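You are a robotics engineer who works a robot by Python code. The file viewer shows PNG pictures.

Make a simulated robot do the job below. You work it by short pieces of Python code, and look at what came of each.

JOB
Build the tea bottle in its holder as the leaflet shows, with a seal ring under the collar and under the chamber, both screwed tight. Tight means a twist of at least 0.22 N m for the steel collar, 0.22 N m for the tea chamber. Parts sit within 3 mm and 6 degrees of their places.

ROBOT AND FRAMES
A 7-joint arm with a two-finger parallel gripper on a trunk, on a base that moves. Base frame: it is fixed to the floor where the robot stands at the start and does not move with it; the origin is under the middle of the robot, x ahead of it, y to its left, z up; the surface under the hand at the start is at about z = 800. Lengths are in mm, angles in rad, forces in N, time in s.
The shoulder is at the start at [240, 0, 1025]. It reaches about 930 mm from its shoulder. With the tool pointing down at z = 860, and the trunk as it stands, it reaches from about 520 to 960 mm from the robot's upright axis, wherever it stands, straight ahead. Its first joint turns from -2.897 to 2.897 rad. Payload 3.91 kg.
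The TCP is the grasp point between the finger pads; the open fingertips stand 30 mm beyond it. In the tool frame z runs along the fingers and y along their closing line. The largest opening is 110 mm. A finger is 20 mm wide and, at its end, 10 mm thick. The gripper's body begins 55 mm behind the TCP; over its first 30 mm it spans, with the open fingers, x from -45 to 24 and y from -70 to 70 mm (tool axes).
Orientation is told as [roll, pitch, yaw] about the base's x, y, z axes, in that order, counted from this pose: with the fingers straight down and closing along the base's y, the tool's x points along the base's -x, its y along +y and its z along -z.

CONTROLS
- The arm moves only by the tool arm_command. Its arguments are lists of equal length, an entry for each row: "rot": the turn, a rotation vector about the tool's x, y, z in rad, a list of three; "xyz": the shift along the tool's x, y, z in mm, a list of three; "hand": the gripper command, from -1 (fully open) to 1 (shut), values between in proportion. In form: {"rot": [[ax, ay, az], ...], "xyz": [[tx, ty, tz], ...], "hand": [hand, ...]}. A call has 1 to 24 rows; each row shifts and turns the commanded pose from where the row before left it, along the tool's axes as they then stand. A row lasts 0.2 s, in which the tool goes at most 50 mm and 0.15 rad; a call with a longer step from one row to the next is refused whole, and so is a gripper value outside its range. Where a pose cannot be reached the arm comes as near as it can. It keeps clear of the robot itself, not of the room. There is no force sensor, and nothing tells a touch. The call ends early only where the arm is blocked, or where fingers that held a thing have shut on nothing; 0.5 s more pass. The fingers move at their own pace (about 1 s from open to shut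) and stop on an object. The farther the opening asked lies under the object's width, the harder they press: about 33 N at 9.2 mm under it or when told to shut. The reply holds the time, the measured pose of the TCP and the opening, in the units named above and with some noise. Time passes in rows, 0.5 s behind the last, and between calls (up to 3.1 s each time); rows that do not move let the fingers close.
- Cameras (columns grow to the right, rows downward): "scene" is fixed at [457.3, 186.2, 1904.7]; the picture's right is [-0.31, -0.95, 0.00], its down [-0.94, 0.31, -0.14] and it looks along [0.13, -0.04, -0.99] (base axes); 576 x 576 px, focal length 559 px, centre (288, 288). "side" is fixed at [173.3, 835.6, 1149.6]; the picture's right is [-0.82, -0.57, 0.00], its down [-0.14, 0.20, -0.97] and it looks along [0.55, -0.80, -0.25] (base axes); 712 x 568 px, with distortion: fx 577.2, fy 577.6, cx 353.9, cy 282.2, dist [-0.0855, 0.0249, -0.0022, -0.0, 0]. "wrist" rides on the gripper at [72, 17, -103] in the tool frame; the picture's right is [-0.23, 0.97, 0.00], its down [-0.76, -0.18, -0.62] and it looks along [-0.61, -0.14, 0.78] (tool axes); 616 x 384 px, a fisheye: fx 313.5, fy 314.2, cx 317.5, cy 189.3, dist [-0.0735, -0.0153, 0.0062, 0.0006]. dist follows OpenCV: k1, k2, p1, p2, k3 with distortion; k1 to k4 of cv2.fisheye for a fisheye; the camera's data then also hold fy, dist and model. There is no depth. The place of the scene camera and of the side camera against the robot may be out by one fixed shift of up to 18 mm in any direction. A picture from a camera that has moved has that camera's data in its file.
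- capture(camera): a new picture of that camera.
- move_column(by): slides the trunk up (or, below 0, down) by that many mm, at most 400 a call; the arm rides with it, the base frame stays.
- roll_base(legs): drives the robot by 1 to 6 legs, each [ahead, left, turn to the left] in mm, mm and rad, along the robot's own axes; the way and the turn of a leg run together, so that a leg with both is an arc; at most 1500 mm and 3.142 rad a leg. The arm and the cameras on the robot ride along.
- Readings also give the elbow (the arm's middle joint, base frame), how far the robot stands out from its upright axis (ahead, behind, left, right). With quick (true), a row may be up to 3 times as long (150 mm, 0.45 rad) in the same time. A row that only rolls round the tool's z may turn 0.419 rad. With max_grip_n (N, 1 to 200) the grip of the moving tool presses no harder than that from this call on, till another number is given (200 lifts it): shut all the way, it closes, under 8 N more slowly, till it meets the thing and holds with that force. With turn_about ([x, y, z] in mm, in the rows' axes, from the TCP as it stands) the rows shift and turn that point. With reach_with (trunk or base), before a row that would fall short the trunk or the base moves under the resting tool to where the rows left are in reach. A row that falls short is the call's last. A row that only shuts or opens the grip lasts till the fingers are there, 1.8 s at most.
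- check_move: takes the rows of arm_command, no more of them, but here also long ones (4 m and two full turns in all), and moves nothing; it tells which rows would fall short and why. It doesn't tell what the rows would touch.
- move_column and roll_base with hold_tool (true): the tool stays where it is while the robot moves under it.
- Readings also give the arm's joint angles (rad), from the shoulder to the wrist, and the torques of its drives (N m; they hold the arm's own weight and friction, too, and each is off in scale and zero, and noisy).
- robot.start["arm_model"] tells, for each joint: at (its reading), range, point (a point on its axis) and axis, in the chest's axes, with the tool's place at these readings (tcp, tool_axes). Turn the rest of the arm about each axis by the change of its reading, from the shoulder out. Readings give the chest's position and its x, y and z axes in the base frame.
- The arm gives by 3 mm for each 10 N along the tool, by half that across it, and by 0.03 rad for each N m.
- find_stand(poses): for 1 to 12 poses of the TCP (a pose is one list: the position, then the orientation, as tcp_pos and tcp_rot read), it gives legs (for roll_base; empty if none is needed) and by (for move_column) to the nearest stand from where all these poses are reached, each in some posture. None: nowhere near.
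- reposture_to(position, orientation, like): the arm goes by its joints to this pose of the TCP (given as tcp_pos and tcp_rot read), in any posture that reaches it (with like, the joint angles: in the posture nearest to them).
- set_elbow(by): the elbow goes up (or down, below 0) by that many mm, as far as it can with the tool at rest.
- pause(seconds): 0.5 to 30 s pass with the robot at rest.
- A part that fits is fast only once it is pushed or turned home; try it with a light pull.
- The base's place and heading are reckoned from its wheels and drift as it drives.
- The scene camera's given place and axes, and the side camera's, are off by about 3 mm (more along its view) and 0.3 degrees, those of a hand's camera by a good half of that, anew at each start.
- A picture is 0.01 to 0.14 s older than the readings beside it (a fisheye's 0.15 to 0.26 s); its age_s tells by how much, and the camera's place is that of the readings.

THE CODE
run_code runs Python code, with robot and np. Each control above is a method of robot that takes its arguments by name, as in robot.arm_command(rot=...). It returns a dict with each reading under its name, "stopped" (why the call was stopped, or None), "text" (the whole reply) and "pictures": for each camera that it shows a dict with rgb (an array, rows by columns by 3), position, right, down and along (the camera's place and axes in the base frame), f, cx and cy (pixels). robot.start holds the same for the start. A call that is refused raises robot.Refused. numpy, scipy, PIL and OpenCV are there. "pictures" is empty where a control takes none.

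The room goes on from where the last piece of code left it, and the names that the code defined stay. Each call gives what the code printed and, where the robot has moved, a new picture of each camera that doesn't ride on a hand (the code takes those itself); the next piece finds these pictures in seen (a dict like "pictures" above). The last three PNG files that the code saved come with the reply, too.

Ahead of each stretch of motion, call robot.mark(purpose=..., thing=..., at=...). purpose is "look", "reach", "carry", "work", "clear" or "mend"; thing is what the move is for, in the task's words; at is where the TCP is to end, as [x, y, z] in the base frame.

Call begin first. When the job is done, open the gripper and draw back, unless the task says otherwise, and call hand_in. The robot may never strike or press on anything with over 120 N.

Request:
begin()

```text
The code runs in /workdir/runs/start0.
time: 0.0
tcp_pos: [478.6, -54.6, 1093.1]
tcp_rot: [0.0, 0.0, 0.002]
grip_width: 110.2
joint angles: [1.386, 1.789, -0.74, 2.274, -0.806, 1.993, -1.984]
joint torques: [0.7, 12.03, 6.75, -5.2, 0.02, 0.14, 0.07]
elbow: [329.4, -336.9, 1128.3]
trunk travel left (down, up): [-540.0, 143.0]
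robot x, y, heading: [1.3, -1.6, -0.003]
stands out: [526.0, 340.0, 340.0, 401.0]
chest position: [139.8, 0.4, 1023.7]
chest axes: [[1.0, 0.0, 0.0], [0.0, 1.0, 0.0], [0.0, 0.0, 1.0]]
at 0 s; pictures: scene, side
```

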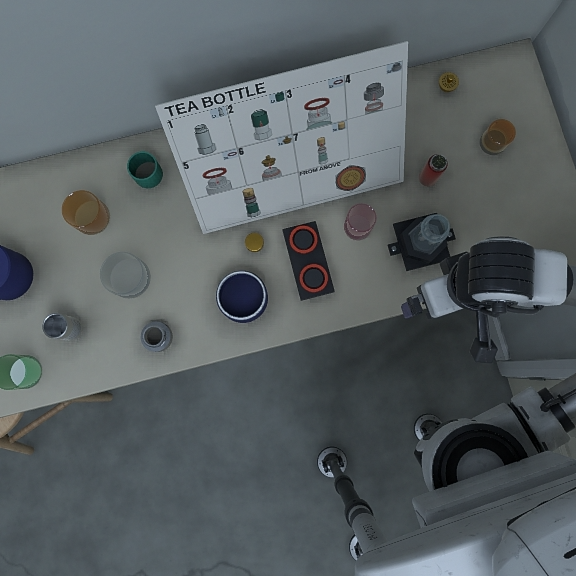

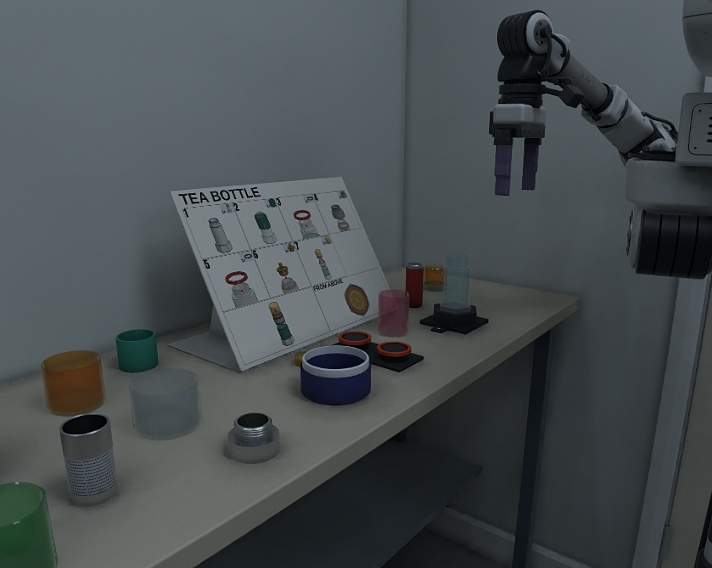

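```python
import cv2, json
from PIL import Image
print(robot.start.keys())
print(robot.start['arm_model'])
for k,p in robot.start['pictures'].items():
    print(k,{a:b for a,b in p.items() if a!='rgb'})
def crop(rgb,box,s,name):
    im=Image.fromarray(np.asarray(rgb).astype(np.uint8)).crop(box)
    im=im.resize((int(im.width*s),int(im.height*s)),Image.BICUBIC); im.save(name)
sc=robot.start['pictures']['scene']; sd=robot.start['pictures']['side']
crop(sc['rgb'],(150,35,420,240),5,'a.png')
crop(sd['rgb'],(160,165,420,380),5,'b.png')
r=robot.capture(camera='wrist')
w=r['pictures']['wrist']
print(r['text']); print({a:b for a,b in w.items() if a!='rgb'})
crop(w['rgb'],(0,0,616,384),2,'c.png')
```

```text
dict_keys(['stopped', 'text', 'time', 'tcp_pos', 'tcp_rot', 'grip_width', 'joint angles', 'joint torques', 'elbow', 'trunk travel left (down, up)', 'robot x, y, heading', 'stands out', 'chest position', 'chest axes', 'pictures', 'arm_model'])
{'at': [1.38527, 1.78896, -0.74037, 2.27381, -0.80704, 1.99334, -1.98479], 'range': [[-2.86234, 2.86234], [-1.15192, 2.16421], [-2.56563, 2.56563], [0.03491, 2.56563], [-2.86234, 2.86234], [-2.00713, 2.00713], [-3.00197, 3.00197]], 'point': [[100.0, 0.0, 100.0], [100.0, 0.0, 0.0], [119.4, -103.6, 23.4], [187.2, -335.5, 103.3], [248.7, -258.7, 172.8], [338.5, -54.3, 273.2], [338.6, -54.3, 203.2]], 'axis': [[0.0, 0.0, -1.0], [-0.9828, -0.1844, 0.0], [0.18, -0.9596, 0.2164], [-0.7525, 0.0073, 0.6586], [0.3669, 0.8351, 0.4099], [-0.9155, 0.4024, -0.0004], [0.0003, -0.0003, -1.0]], 'slides': [False, False, False, False, False, False, False], 'tcp': [338.6, -54.3, 68.2], 'tool_axes': [[-1.0, 0.0001, -0.0003], [0.0001, 1.0, -0.0003], [0.0003, -0.0003, -1.0]]}
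scene {'position': array([ 457.3,  186.2, 1904.7]), 'right': array([-0.314 , -0.9494,  0.    ]), 'down': array([-0.9399,  0.3109, -0.1414]), 'along': array([ 0.1343, -0.0444, -0.9899]), 'f': 559.4, 'cx': 288.0, 'cy': 288.0, 'age_s': 0.11}
wrist {'position': array([ 405.6,  -37.1, 1196.3]), 'right': array([2.262e-01, 9.740e-01, 1.000e-04]), 'down': array([ 0.7606, -0.1768,  0.6248]), 'along': array([ 0.6086, -0.1412, -0.7808]), 'f': 313.5, 'cx': 317.5, 'cy': 189.3, 'fy': 314.2, 'dist': array([-0.0735, -0.0153,  0.0062,  0.0006]), 'model': 'fisheye', 'age_s': 0.194}
side {'position': array([ 173.3,  835.6, 1149.6]), 'right': array([-0.8206, -0.5714,  0.    ]), 'down': array([-0.1408,  0.2022, -0.9692]), 'along': array([ 0.5538, -0.7953, -0.2464]), 'f': 577.2, 'cx': 353.9, 'cy': 282.2, 'fy': 577.6, 'dist': array([-0.0855,  0.0249, -0.0022, -0.    ,  0.    ]), 'model': 'radial', 'age_s': 0.092}
taken
{'position': array([ 405.6,  -37.1, 1196.3]), 'right': array([2.262e-01, 9.740e-01, 1.000e-04]), 'down': array([ 0.7606, -0.1768,  0.6248]), 'along': array([ 0.6086, -0.1412, -0.7808]), 'f': 313.5, 'cx': 317.5, 'cy': 189.3, 'fy': 314.2, 'dist': array([-0.0735, -0.0153,  0.0062,  0.0006]), 'model': 'fisheye', 'age_s': 0.194}
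at 0 s; pictures: a.png, b.png, c.png
```

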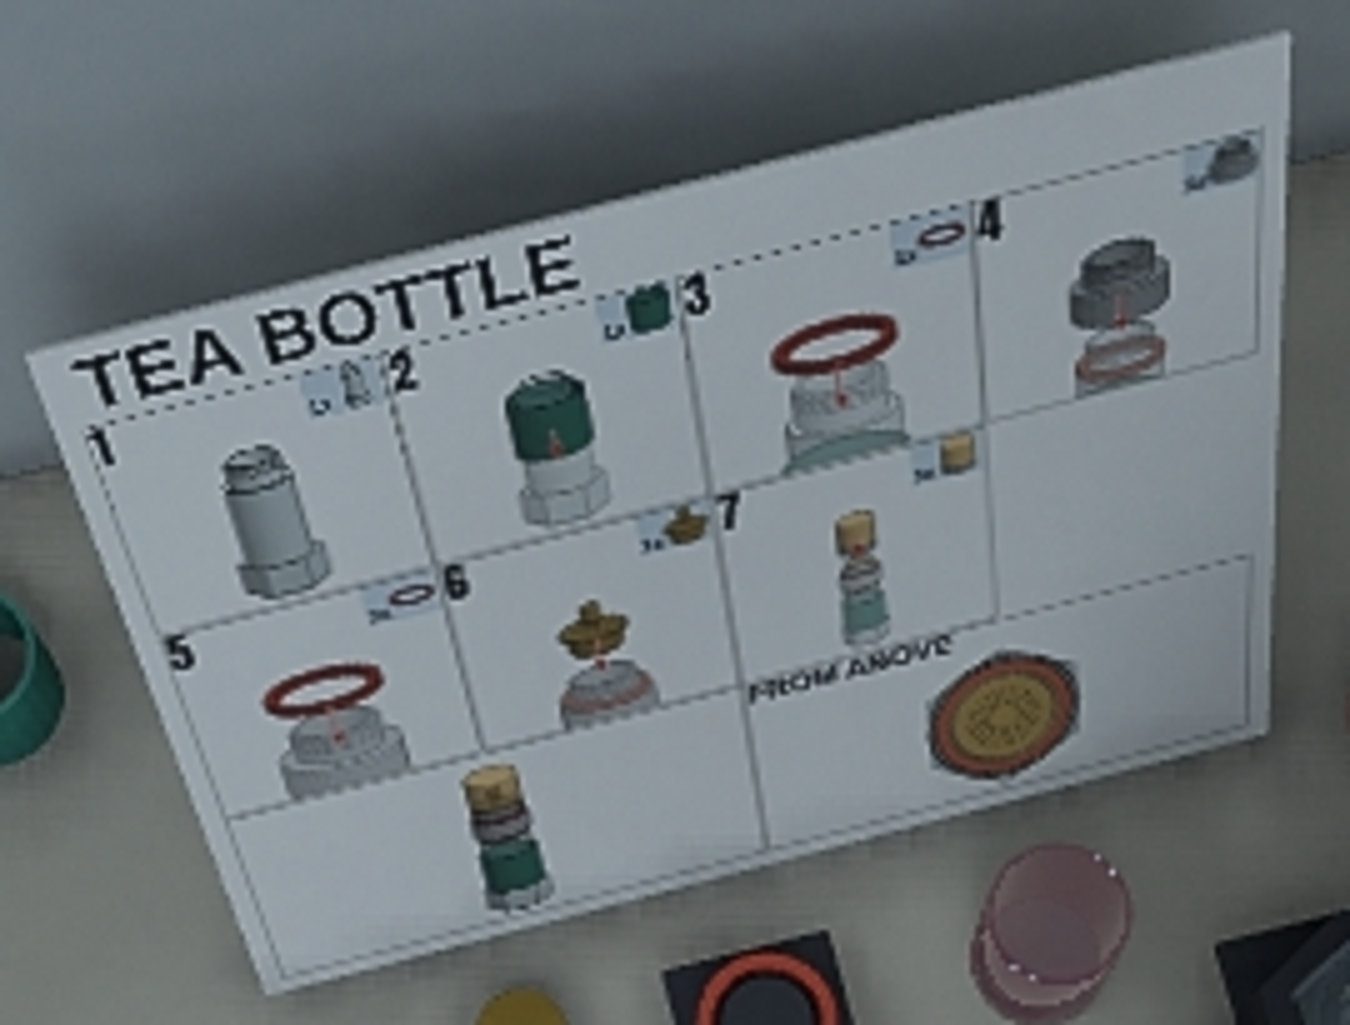

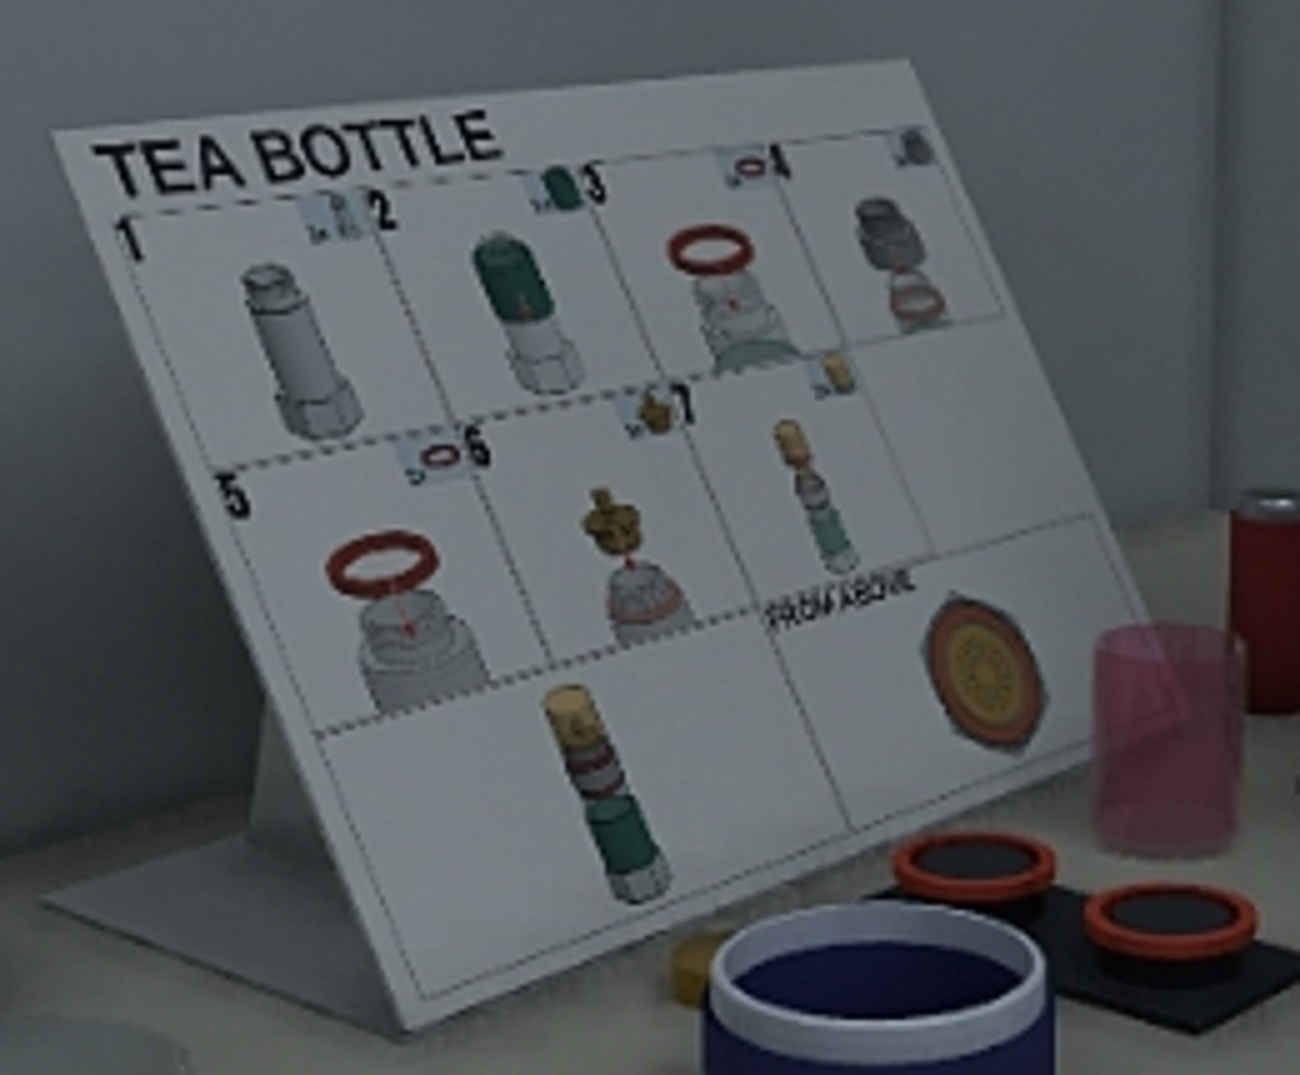

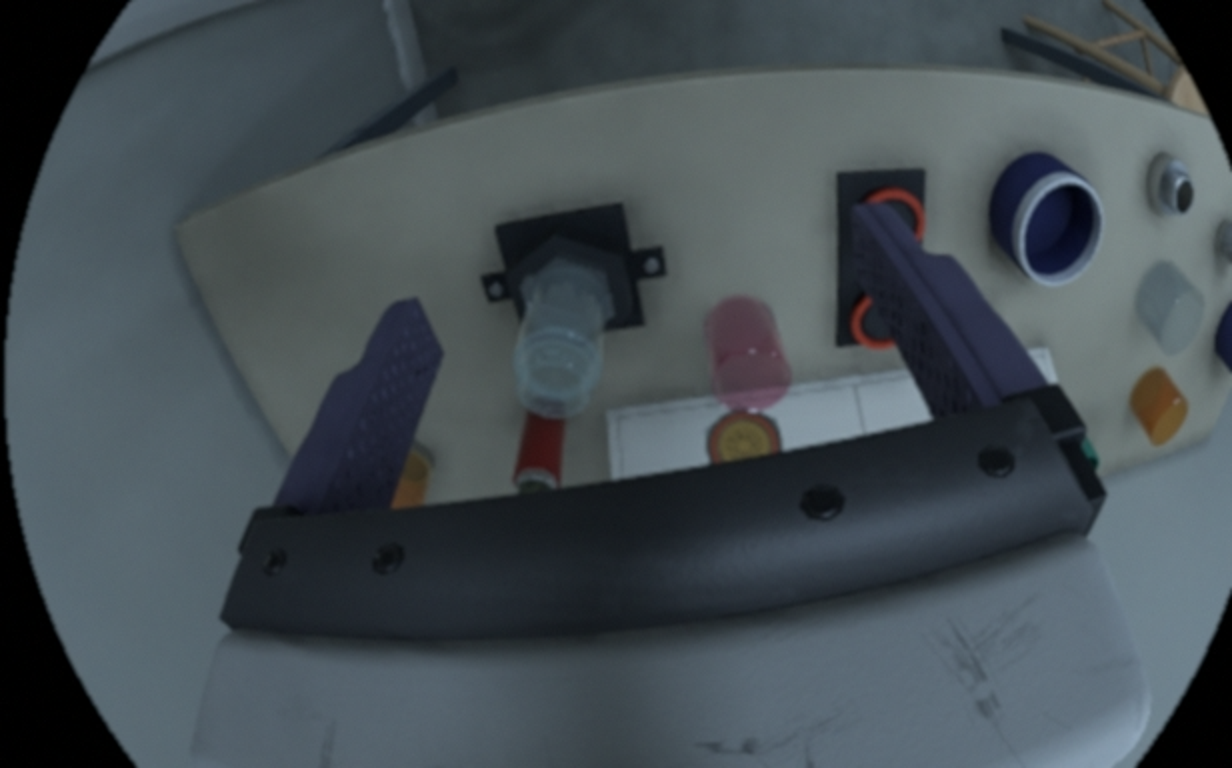

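```python
def avg(cam,n=8):
    ims=[]
    for i in range(n):
        p=robot.capture(camera=cam)['pictures'][cam]; ims.append(p['rgb'].astype(float))
    p=dict(p); p['rgb']=np.mean(ims,0); return p
SC=avg('scene'); SD=avg('side'); W0=avg('wrist',4)
def crop(rgb,box,s,name=None,gain=1.5,grid=0):
    a=np.clip(np.asarray(rgb)*gain,0,255).astype(np.uint8)
    im=Image.fromarray(a).crop(box)
    im=im.resize((int(im.width*s),int(im.height*s)),Image.BICUBIC)
    if name: im.save(name)
    return im
crop(SC['rgb'],(370,55,540,285),6,'a.png')
crop(SC['rgb'],(0,135,200,400),5,'b.png')
crop(SD['rgb'],(320,235,510,385),7,'c.png',gain=2)
```

```text
at 0 s; pictures: a.png, b.png, c.png
```

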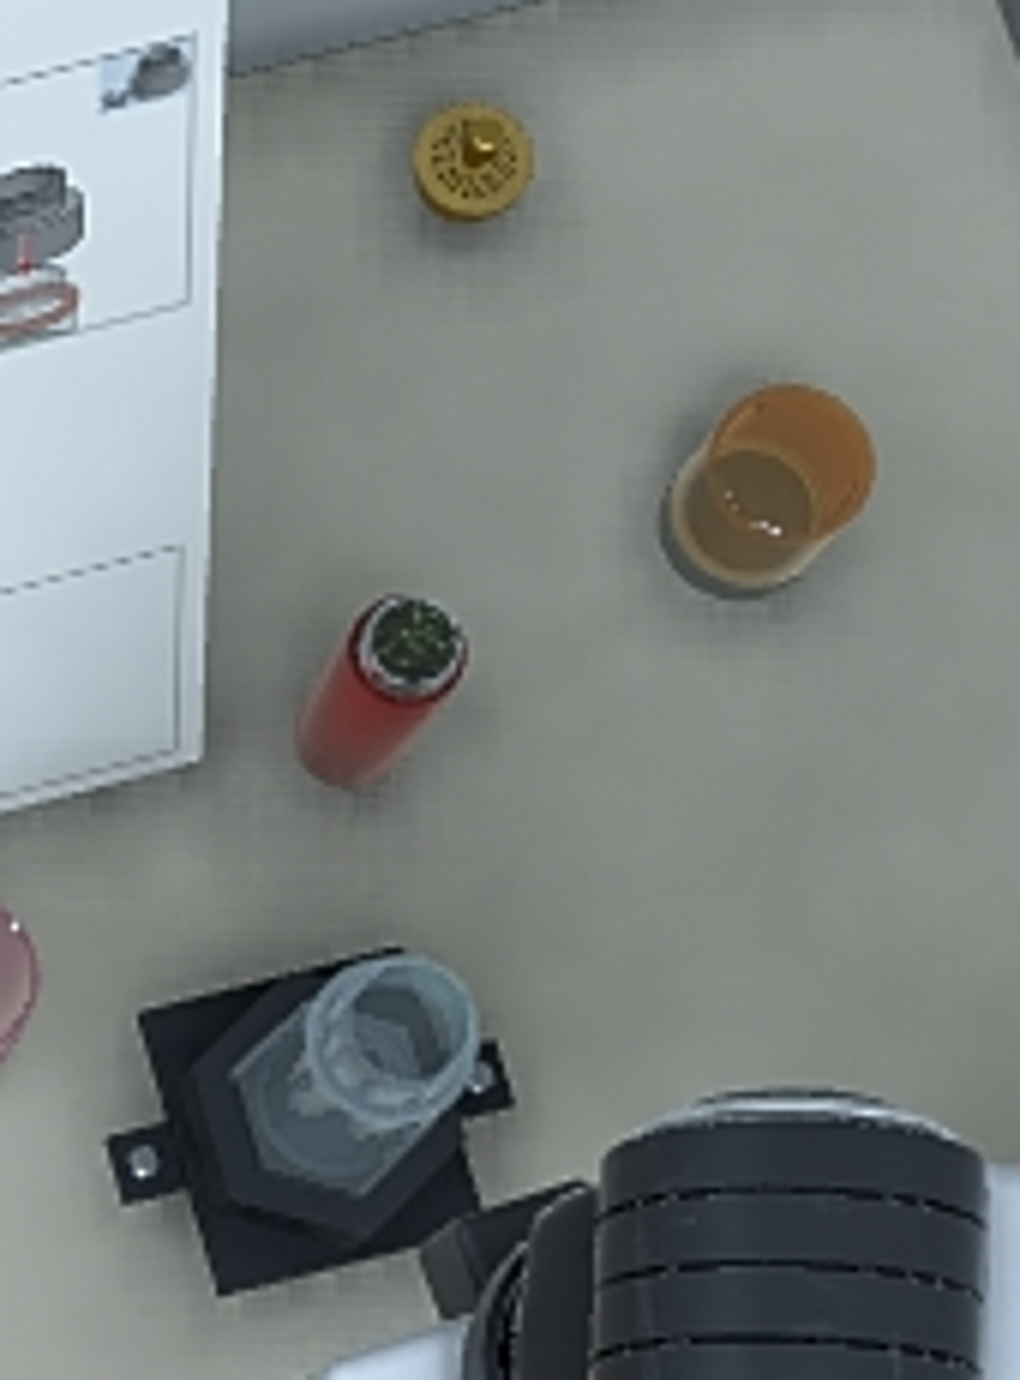

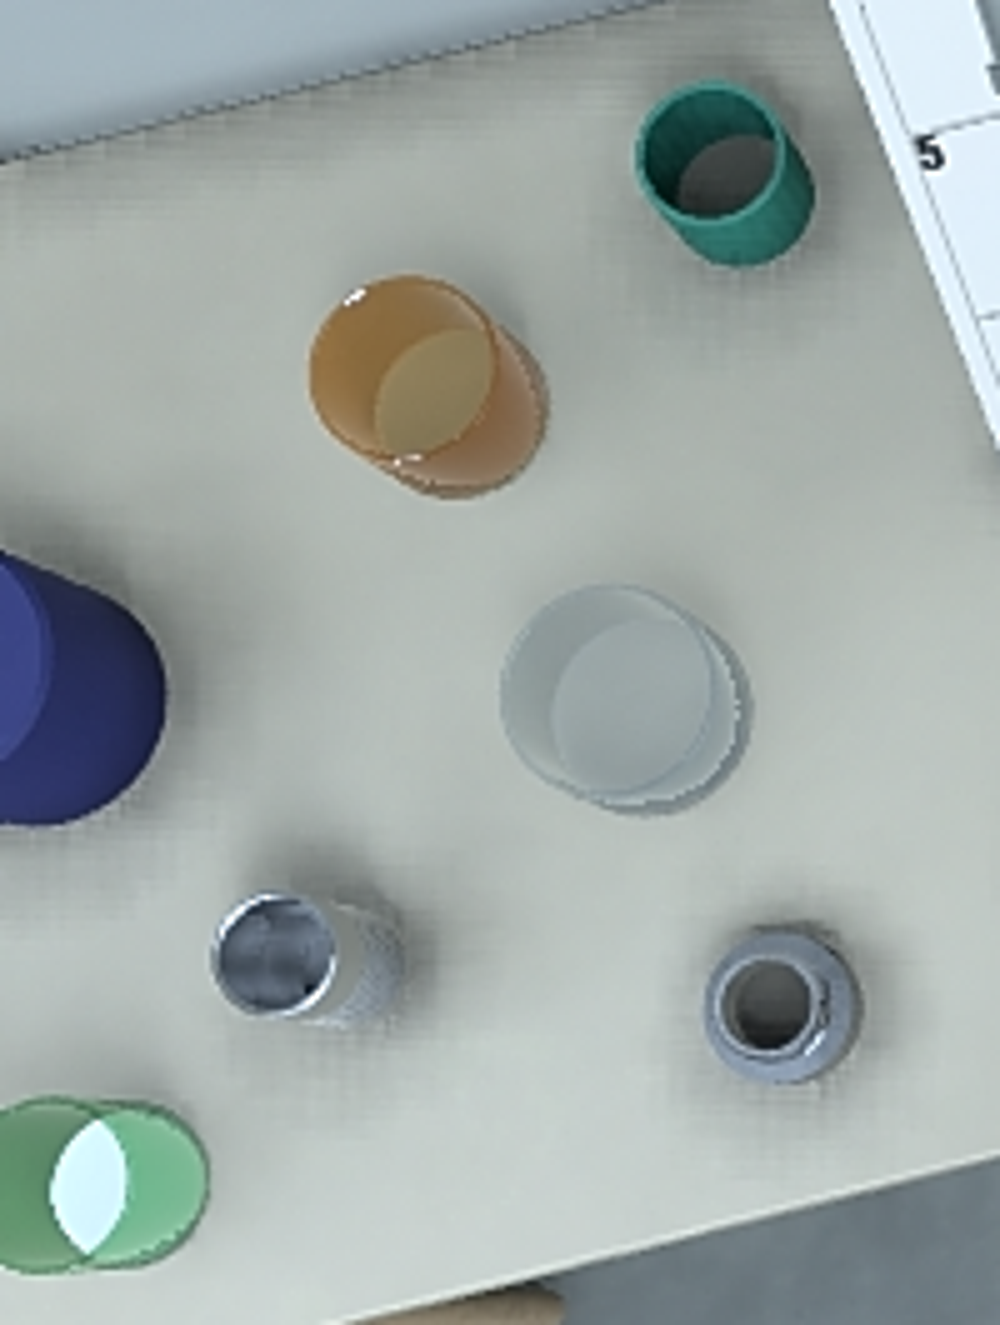

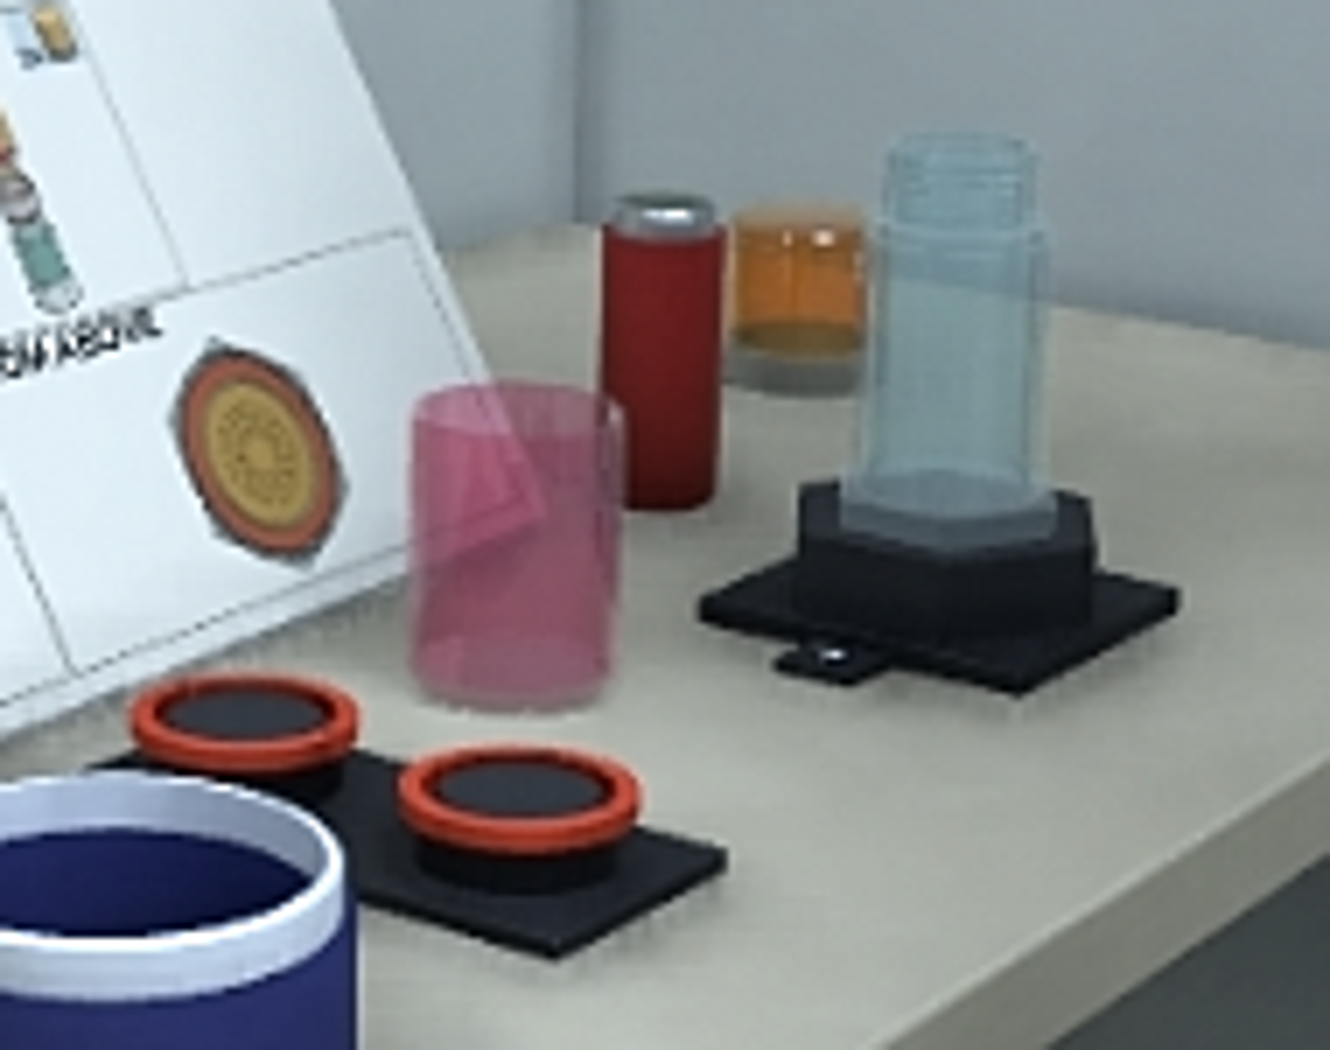

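```python
from scipy.spatial.transform import Rotation as Rot
from scipy.optimize import least_squares
from PIL import ImageDraw
def camR(c): 
    R=np.array([c['right'],c['down'],c['along']],float); u,s,vt=np.linalg.svd(R); return u@vt
def proj(c,P):
    P=np.atleast_2d(np.asarray(P,float)); X=(P-c['position'])@camR(c).T
    x=X[:,0]/X[:,2]; y=X[:,1]/X[:,2]; m=c.get('model'); 
    if m=='fisheye':
        r=np.hypot(X[:,0],X[:,1]); th=np.arctan2(r,X[:,2]); k=c['dist']
        td=th*(1+k[0]*th**2+k[1]*th**4+k[2]*th**6+k[3]*th**8); x=X[:,0]/np.maximum(r,1e-9)*td; y=X[:,1]/np.maximum(r,1e-9)*td
    elif m=='radial':
        k1,k2,p1,p2,k3=c['dist']; r2=x*x+y*y; g=1+k1*r2+k2*r2**2+k3*r2**3
        x,y=x*g+2*p1*x*y+p2*(r2+2*x*x), y*g+p1*(r2+2*y*y)+2*p2*x*y
    return np.stack([c['f']*x+c['cx'],c.get('fy',c['f'])*y+c['cy']],1)
def ray(c,uv):
    uv=np.asarray(uv,float).reshape(-1,1,2); K=np.array([[c['f'],0,c['cx']],[0,c.get('fy',c['f']),c['cy']],[0,0,1.]])
    m=c.get('model')
    if m=='fisheye': xy=cv2.fisheye.undistortPoints(uv,K,np.array(c['dist'],float))
    elif m=='radial': xy=cv2.undistortPoints(uv,K,np.array(c['dist'],float))
    else: xy=cv2.undistortPoints(uv,K,None)
    xy=xy.reshape(-1,2); d=np.c_[xy,np.ones(len(xy))]@camR(c); return d/np.linalg.norm(d,axis=1)[:,None]
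def onz(c,uv,z):
    d=ray(c,uv); t=(z-c['position'][2])/d[:,2]; return (c['position']+d*t[:,None]).squeeze()
def tri(*obs):
    A=np.zeros((3,3)); b=np.zeros(3)
    for c,uv in obs:
        d=ray(c,uv)[0]; M=np.eye(3)-np.outer(d,d); A+=M; b+=M@c['position']
    P=np.linalg.solve(A,b); return P,[ (proj(c,P)[0]-uv).round(2) for c,uv in obs]
np.set_printoptions(precision=2,suppress=True,linewidth=160)
crop(SD['rgb'],(20,310,300,520),5,'a.png',gain=2)
crop(SC['rgb'],(205,195,385,330),7,'b.png')
# rectified leaflet
src=np.float32([[155.2,105.5],[408,41.3],[403.6,181.6],[203.6,233.8]])-0.5; dst=np.float32([[0,0],[1400,0],[1400,1000],[0,1000]])
H=cv2.getPerspectiveTransform(src,dst)
Image.fromarray(np.clip(cv2.warpPerspective(SC['rgb'],H,(1400,1000),flags=cv2.INTER_CUBIC)*1.5,0,255).astype(np.uint8)).save('c.png')
```

```text
at 0 s; pictures: a.png, b.png, c.png
```

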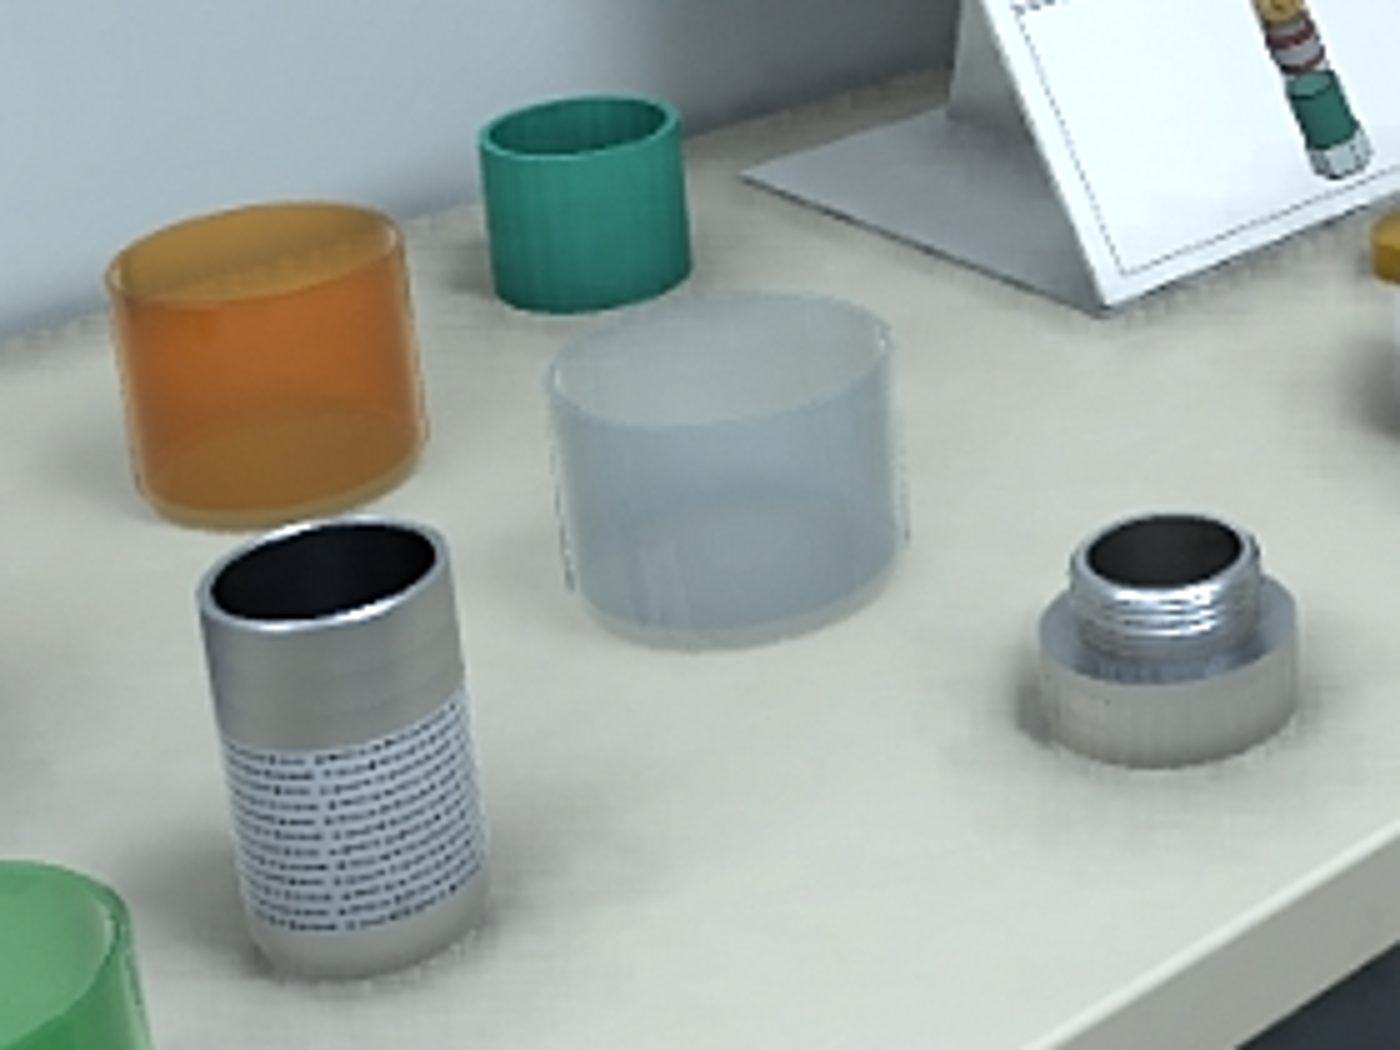

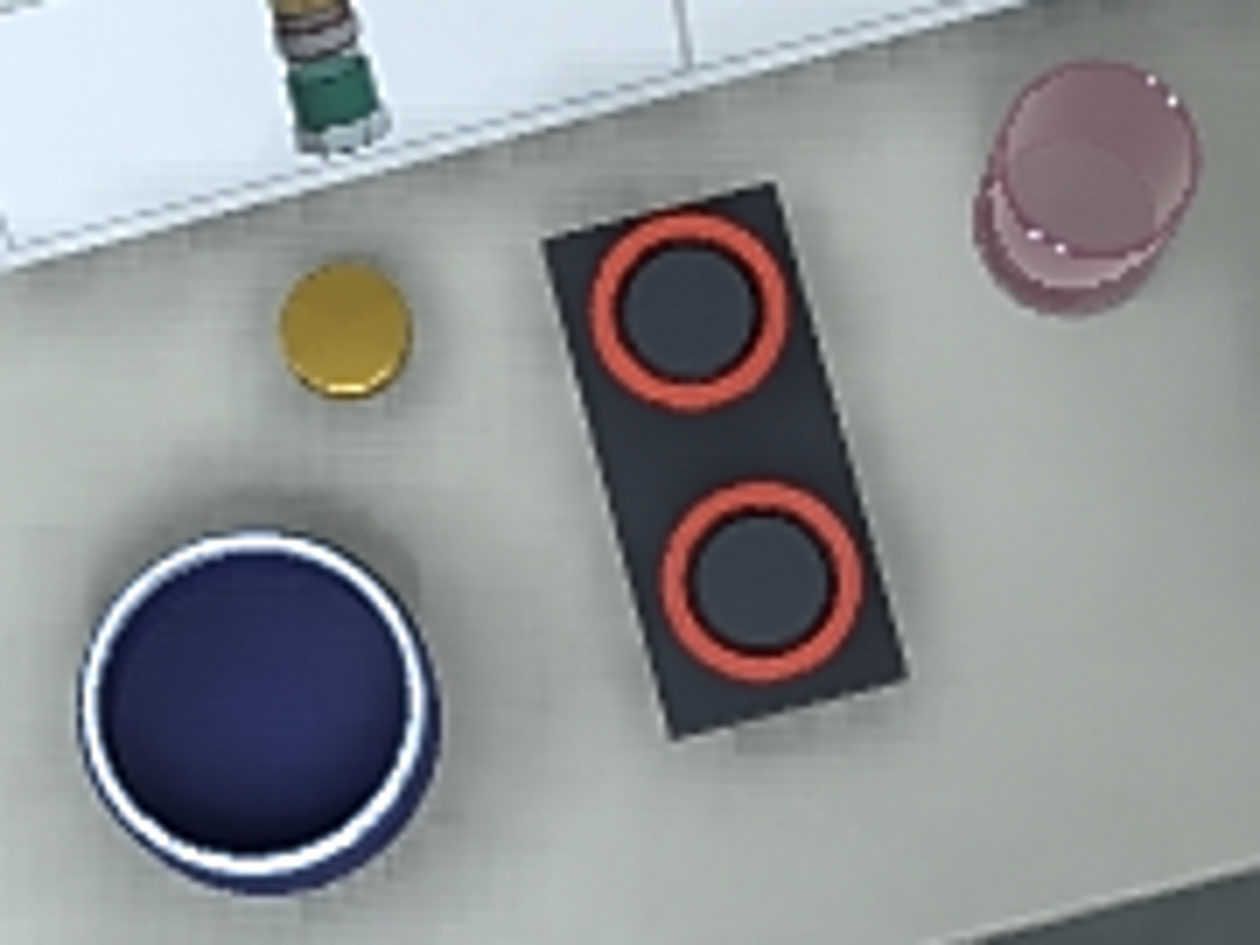

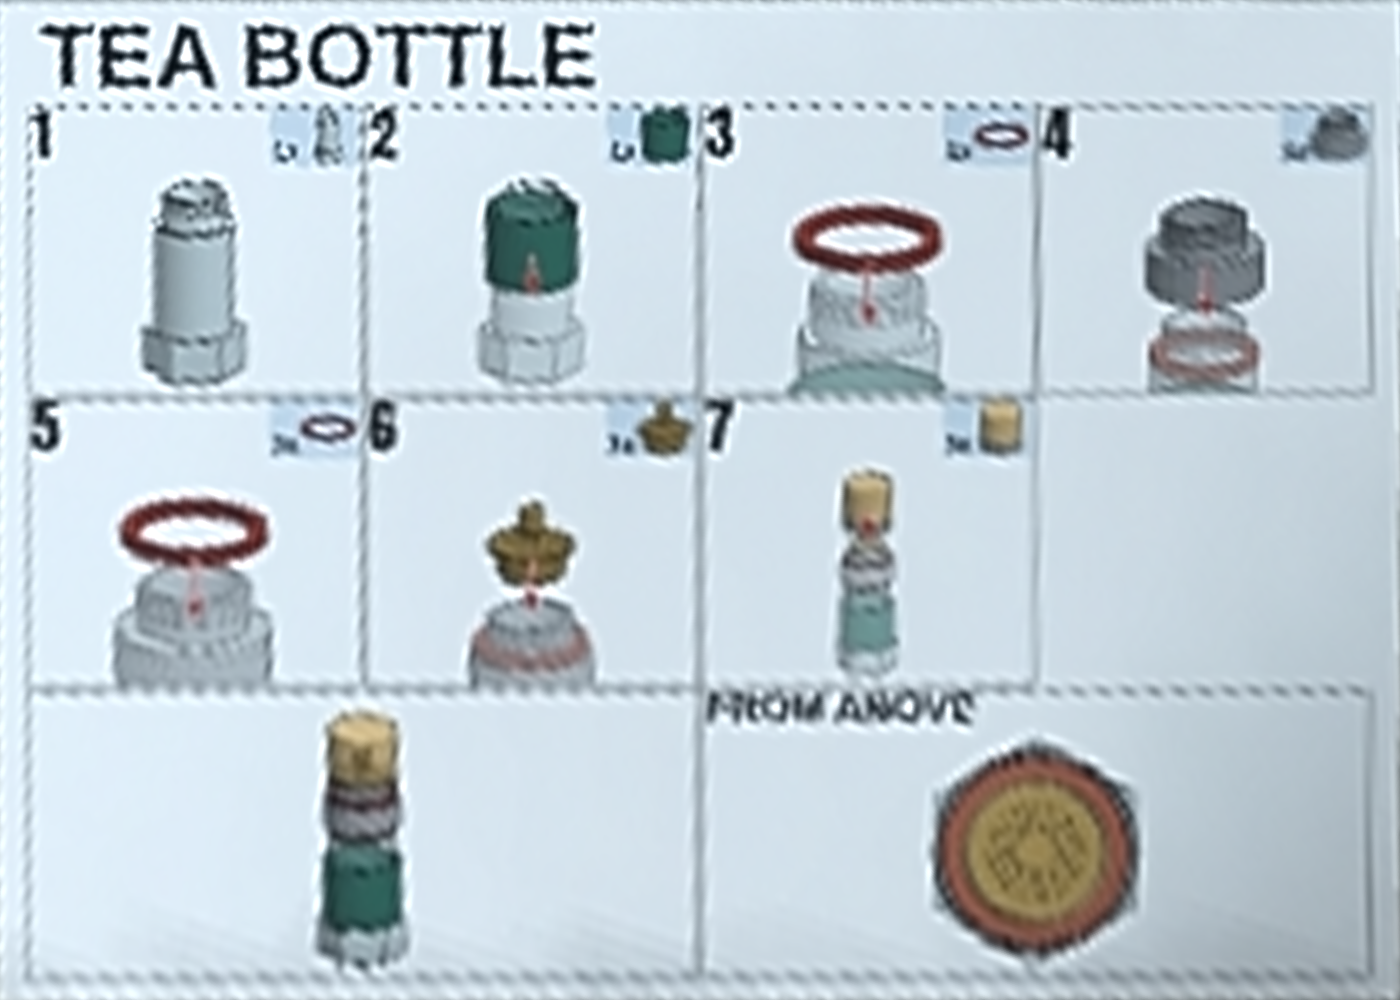

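```python
def U(x0,y0,s): return lambda X,Y: np.array([x0+X/s-0.5,y0+Y/s-0.5])
sa=U(370,55,6); sb=U(0,135,5); sm=U(205,195,7); da=U(320,235,7); db=U(20,310,5); w2=U(0,0,2)
L={'screwL':(sa(142,1160),da(828,655),w2(652,265)),
'trayC':(sm(908,675),da(726,847),w2(837,173)),
'trayD':(sm(671,740),da(555,940),w2(925,170)),
'ringN':(sm(762,580),da(520,788),None),
'ringF':(sm(690,310),da(245,712),None),
'bottletop':(sa(405,1025),da(962,148),None),
'collartop':(sb(768,1003),db(1164,552),w2(1184,194)),
'sleevetop':(sb(710,152),db(580,126),None),
'chambertop':(sa(793,463),da(800,213),None),
'redtop':(sa(413,642),da(665,200),w2(537,487)),
'bluetop':(sm(254,703),U(160,165,5)(878,968),w2(1058,228)),
}
for k,(a,b,c) in L.items():
    P,e=tri((SC,a),(SD,b)); s=f'{k} {P} {e}'
    if c is not None: s+=f' wrist on z {onz(W0,c,P[2])-P} px {proj(W0,P)[0]-c}'
    print(s)
print('strainer',onz(SC,sa(473,160),815))
for k,uv in dict(tl=(155,105),tr=(408,41),br=(403,181),bl=(203,233)).items(): print(k,onz(SC,uv,800))
print(tri((SC,(154.7,105)),(SD,U(160,165,5)(50,131))),tri((SC,(407.5,41)),(SD,U(160,165,5)(908,60))))
print('table',onz(SC,[(531,40),(0,416),(400,317),(0,167),(576,170)],800))
crop(SD['rgb'],(470,70,600,210),8,'a.png',gain=2)
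crop(W0['rgb'],(220,70,490,250),5,'b.png',gain=1.5)
crop(SC['rgb'],(380,220,576,380),6,'c.png',gain=1.5)
```

```text
screwL [621.43 -87.54 803.79] [array([-1.47, -1.47]), array([2.25, 0.16])] wrist on z [-8.35 13.95  0.  ] px [-8.26  6.88]
trayC [575.97  53.64 805.36] [array([-1.57, -1.55]), array([2.71, 0.23])] wrist on z [-9.66 12.38  0.  ] px [-7.72  7.5 ]
trayD [579.84 123.65 805.46] [array([-1.79, -1.69]), array([3.19, 0.33])] wrist on z [-8.12 10.96  0.  ] px [-6.35  5.82]
ringN [612.4   85.9  822.03] [array([-1.63, -1.51]), array([2.72, 0.29])]
ringF [692.1   80.82 822.56] [array([-1.77, -1.5 ]), array([2.71, 0.37])]
bottletop [ 616.12 -144.04  931.93] [array([-1.35, -1.37]), array([1.84, 0.08])]
collartop [600.82 414.13 837.5 ] [array([-2.35, -1.49]), array([4.57, 0.83])] wrist on z [-11.1   8.5   0. ] px [-2.83  5.45]
sleevetop [926.43 339.27 850.79] [array([-2.38, -1.19]), array([3.19, 0.88])]
chambertop [ 768.23 -356.43  855.75] [array([-2.14, -2.01]), array([2.48, 0.15])]
redtop [ 738.17 -203.3   891.56] [array([-1.44, -1.34]), array([1.78, 0.15])] wrist on z [-12.69  16.72   0.  ] px [-7.41  6.77]
bluetop [620.26 231.05 848.72] [array([-2.02, -1.61]), array([3.49, 0.51])] wrist on z [-12.47   4.46   0.  ] px [-2.75  7.54]
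strainer [ 912.61 -315.22  815.  ]
tl [1061.81  279.42  800.  ]
tr [1031.27 -272.74  800.  ]
br [ 743.54 -156.88  800.  ]
bl [767.87 264.63 800.  ]
(array([ 919.32,  260.39, 1066.55]), [array([-2.39, -1.25]), array([2.54, 0.92])]) (array([ 896.06, -160.16, 1065.71]), [array([-1.38, -1.15]), array([1.35, 0.25])])
table [[ 951.17 -522.23  800.  ]
 [ 544.71  743.28  800.  ]
 [ 482.42  -55.69  800.  ]
 [1032.18  620.49  800.  ]
 [ 653.89 -502.73  800.  ]]
at 0 s; pictures: a.png, b.png, c.png
```

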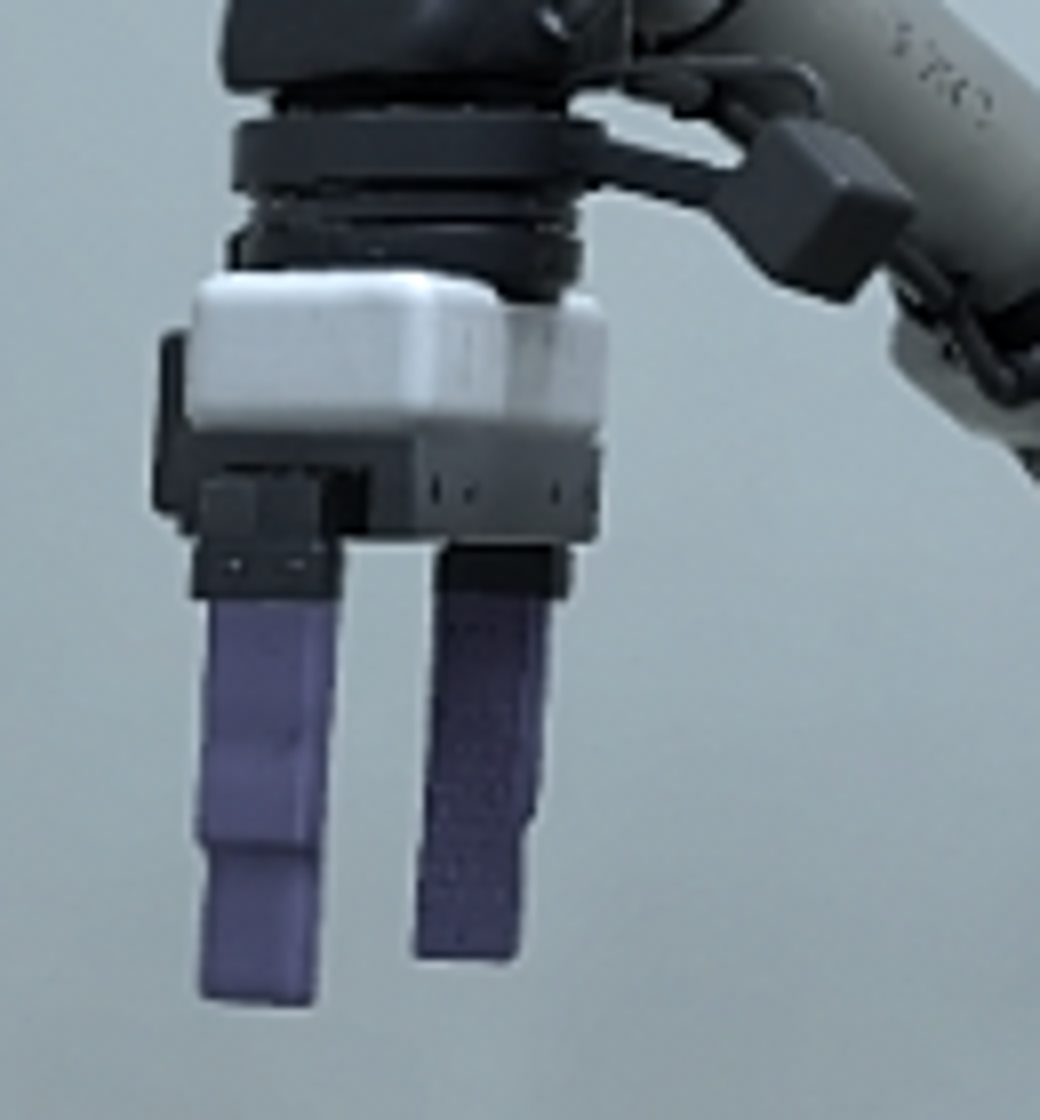

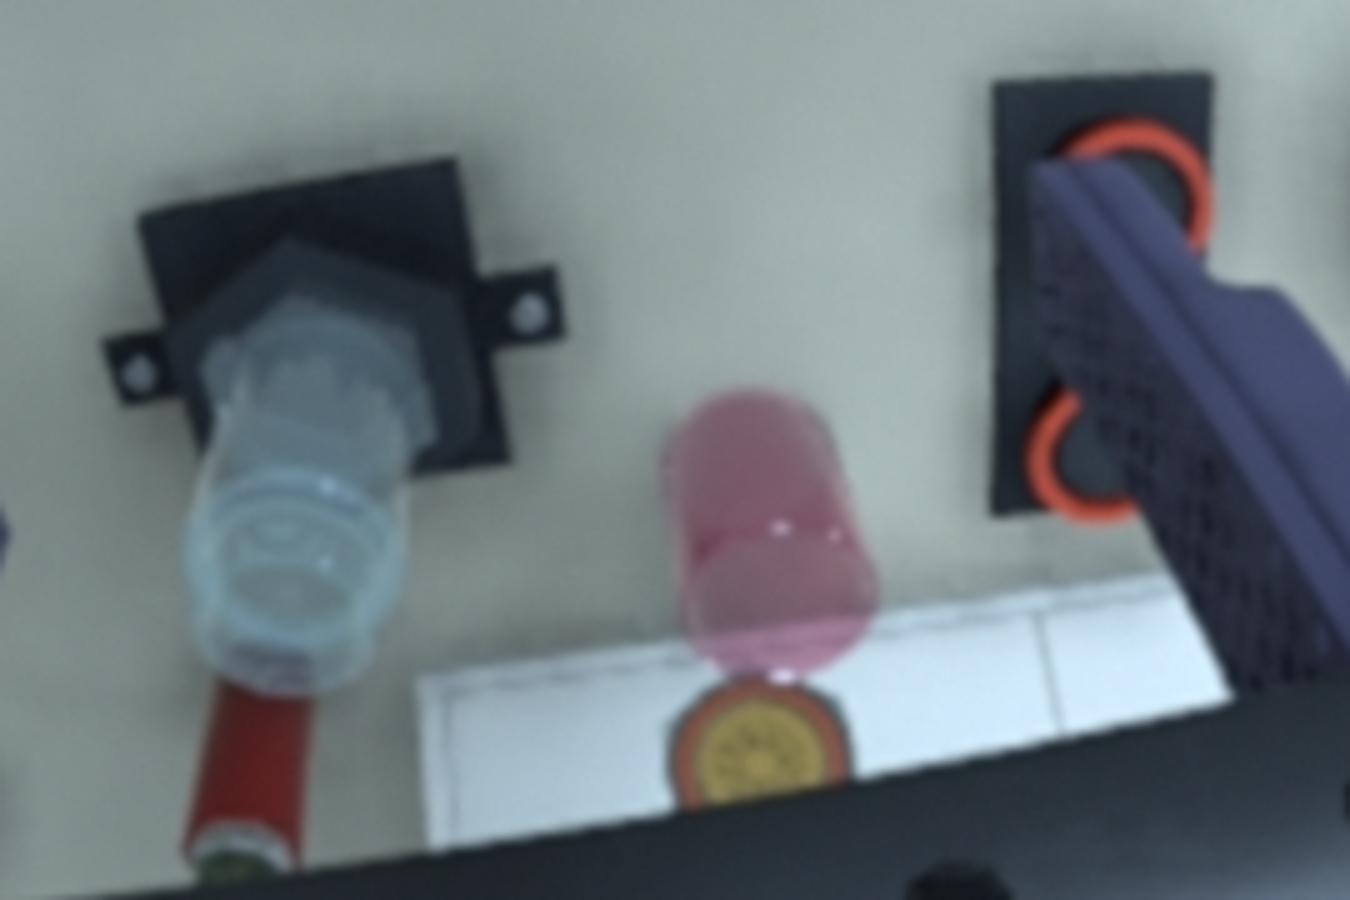

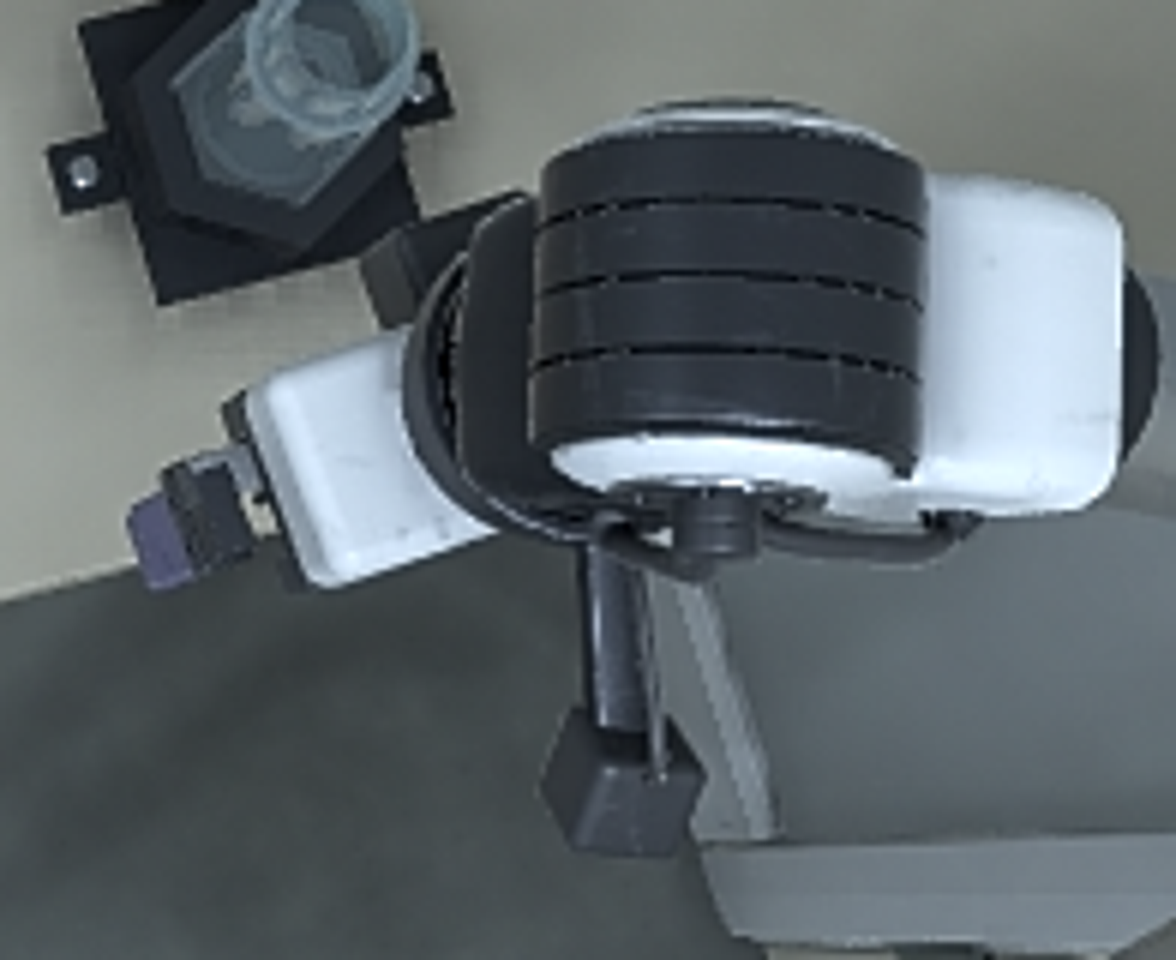

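```python
R0=np.diag([-1.,1,-1])
def Rtool(rpy): return Rot.from_euler('xyz',rpy).as_matrix()@R0
def rpy_of(R): return Rot.from_matrix(R@R0.T).as_euler('xyz')
def corr(c,p,shift=np.zeros(3)):
    # p: 3 translation (camera axes), 3 rotation (camera axes)
    R=camR(c); d=dict(c); d['position']=c['position']+shift+R.T@p[:3]
    R2=Rot.from_rotvec(p[3:6]).as_matrix().T@R; d['right'],d['down'],d['along']=R2; return d
rs=[robot.capture(camera='wrist') for i in range(6)]
print(rs[0].keys())
wb=U(220,70,5); dg=U(470,70,8); sg=U(380,220,6)
L['screwL']=(sa(142,1160),da(828,655),wb(529,313)); L['screwR']=(sa(481,1078),None,wb(139,374))
L['trayC']=(sm(908,675),da(726,847),wb(992,84)); L['trayD']=(sm(671,740),da(555,940),wb(1215,75))
L['trayB']=(sm(774,181),None,wb(991,518))
L['plNL']=(sa(219,1293),da(1020,674),wb(458,162)); L['plFL']=(sa(140,1012),da(699,597),wb(511,463)); L['plNR']=(None,da(1180,592),wb(136,220))
L['leafBR']=(sa(204,763),None,wb(416,677))
L['leafTL']=(np.array((154.7,105)),U(160,165,5)(50,131),None); L['leafTR']=(np.array((407.5,41)),U(160,165,5)(908,60),None)
L['can']=(sb(274,955),db(325,571),None)
T0=np.array([478.5,-54.3,1092.8])
fing=[((10,65,-30),dg(202,997)),((-10,55,-30),dg(315,1003)),((10,-55,-30),dg(415,958)),((-10,-65,-30),dg(517,961))]
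names=list(L); P0=np.array([tri(*[(c,u) for c,u in zip((SC,SD,W0),L[k]) if u is not None])[0] for k in names])
def res(x):
    sh=x[:3]; cs=[corr(SC,x[3:9],sh),corr(SD,x[9:15],sh),corr(W0,x[15:21])]; P=x[21:].reshape(-1,3)
    sg_=np.array([2,2,4,.004,.004,.004]); r=[sh/10,x[3:9]/sg_,x[9:15]/sg_,x[15:21]/(sg_*.55)]
    for k,p in zip(names,P):
        for c,u,s in zip(cs,L[k],(.4,.4,.7)):
            if u is not None: r.append((proj(c,p)[0]-u)/s)
    for o,u in fing: r.append((proj(cs[1],T0+o)[0]-u)/.7)
    return np.concatenate(r)
S=least_squares(res,np.r_[np.zeros(21),P0.ravel()],loss='soft_l1',x_scale='jac'); X=S.x
print(S.cost,X[:3],X[3:6],X[6:9]*57.3,X[9:12],X[12:15]*57.3,X[15:18],X[18:21]*57.3)
for k,p in zip(names,X[21:].reshape(-1,3)): print(k,p)
SCc=corr(SC,X[3:9],X[:3]); SDc=corr(SD,X[9:15],X[:3])
print('strainer',onz(SCc,sa(473,160),815))
print(robot.find_stand(poses=[[917,351,860,0,0,-1.3],[917,351,1000,0,0,-1.3],[903,-303,850,0,0,0],[607,-132,900,0,0,0],[607,-132,1080,0,0,0],[603,98,845,0,0,0],[591,425,840,0,0,0]]))
```

```text
dict_keys(['stopped', 'text', 'taken', 'pictures'])
13.438826843146144 [-6.99  5.93 -3.91] [-1.07 -0.34  0.2 ] [ 0.03 -0.41  0.01] [1.2  0.14 0.14] [ 0.03 -0.   -0.36] [ 0.09  0.83 -1.64] [-0.06 -0.02  0.11]
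screwL [613.78 -73.89 804.04]
trayC [568.28  66.44 805.35]
trayD [572.37 136.1  805.42]
ringN [604.73  98.2  821.55]
ringF [684.27  92.92 821.7 ]
bottletop [ 608.77 -130.46  931.15]
collartop [593.06 424.8  836.37]
sleevetop [919.31 349.4  847.78]
chambertop [ 758.75 -341.05  855.96]
redtop [ 730.07 -189.19  890.61]
bluetop [612.72 242.09 847.19]
screwR [ 603.99 -189.03  808.09]
trayB [716.14  56.4  805.54]
plNL [562.92 -82.2  806.5 ]
plFL [661.08 -89.72 806.93]
plNR [ 556.5  -173.66  805.99]
leafBR [ 734.98 -138.55  809.78]
leafTL [ 912.9   270.3  1062.88]
leafTR [ 888.46 -147.92 1063.04]
can [661.61 583.37 876.65]
strainer [ 907.21 -298.1   815.  ]
{'stopped': None, 'text': 'legs: [[225.0, 225.0, 0.0], [0.0, 0.0, -1.047]]\nby: 100.0', 'legs': [[225.0, 225.0, 0.0], [0.0, 0.0, -1.047]], 'by': 100.0, 'pictures': {}}
at 0 s; pictures: scene, side
```

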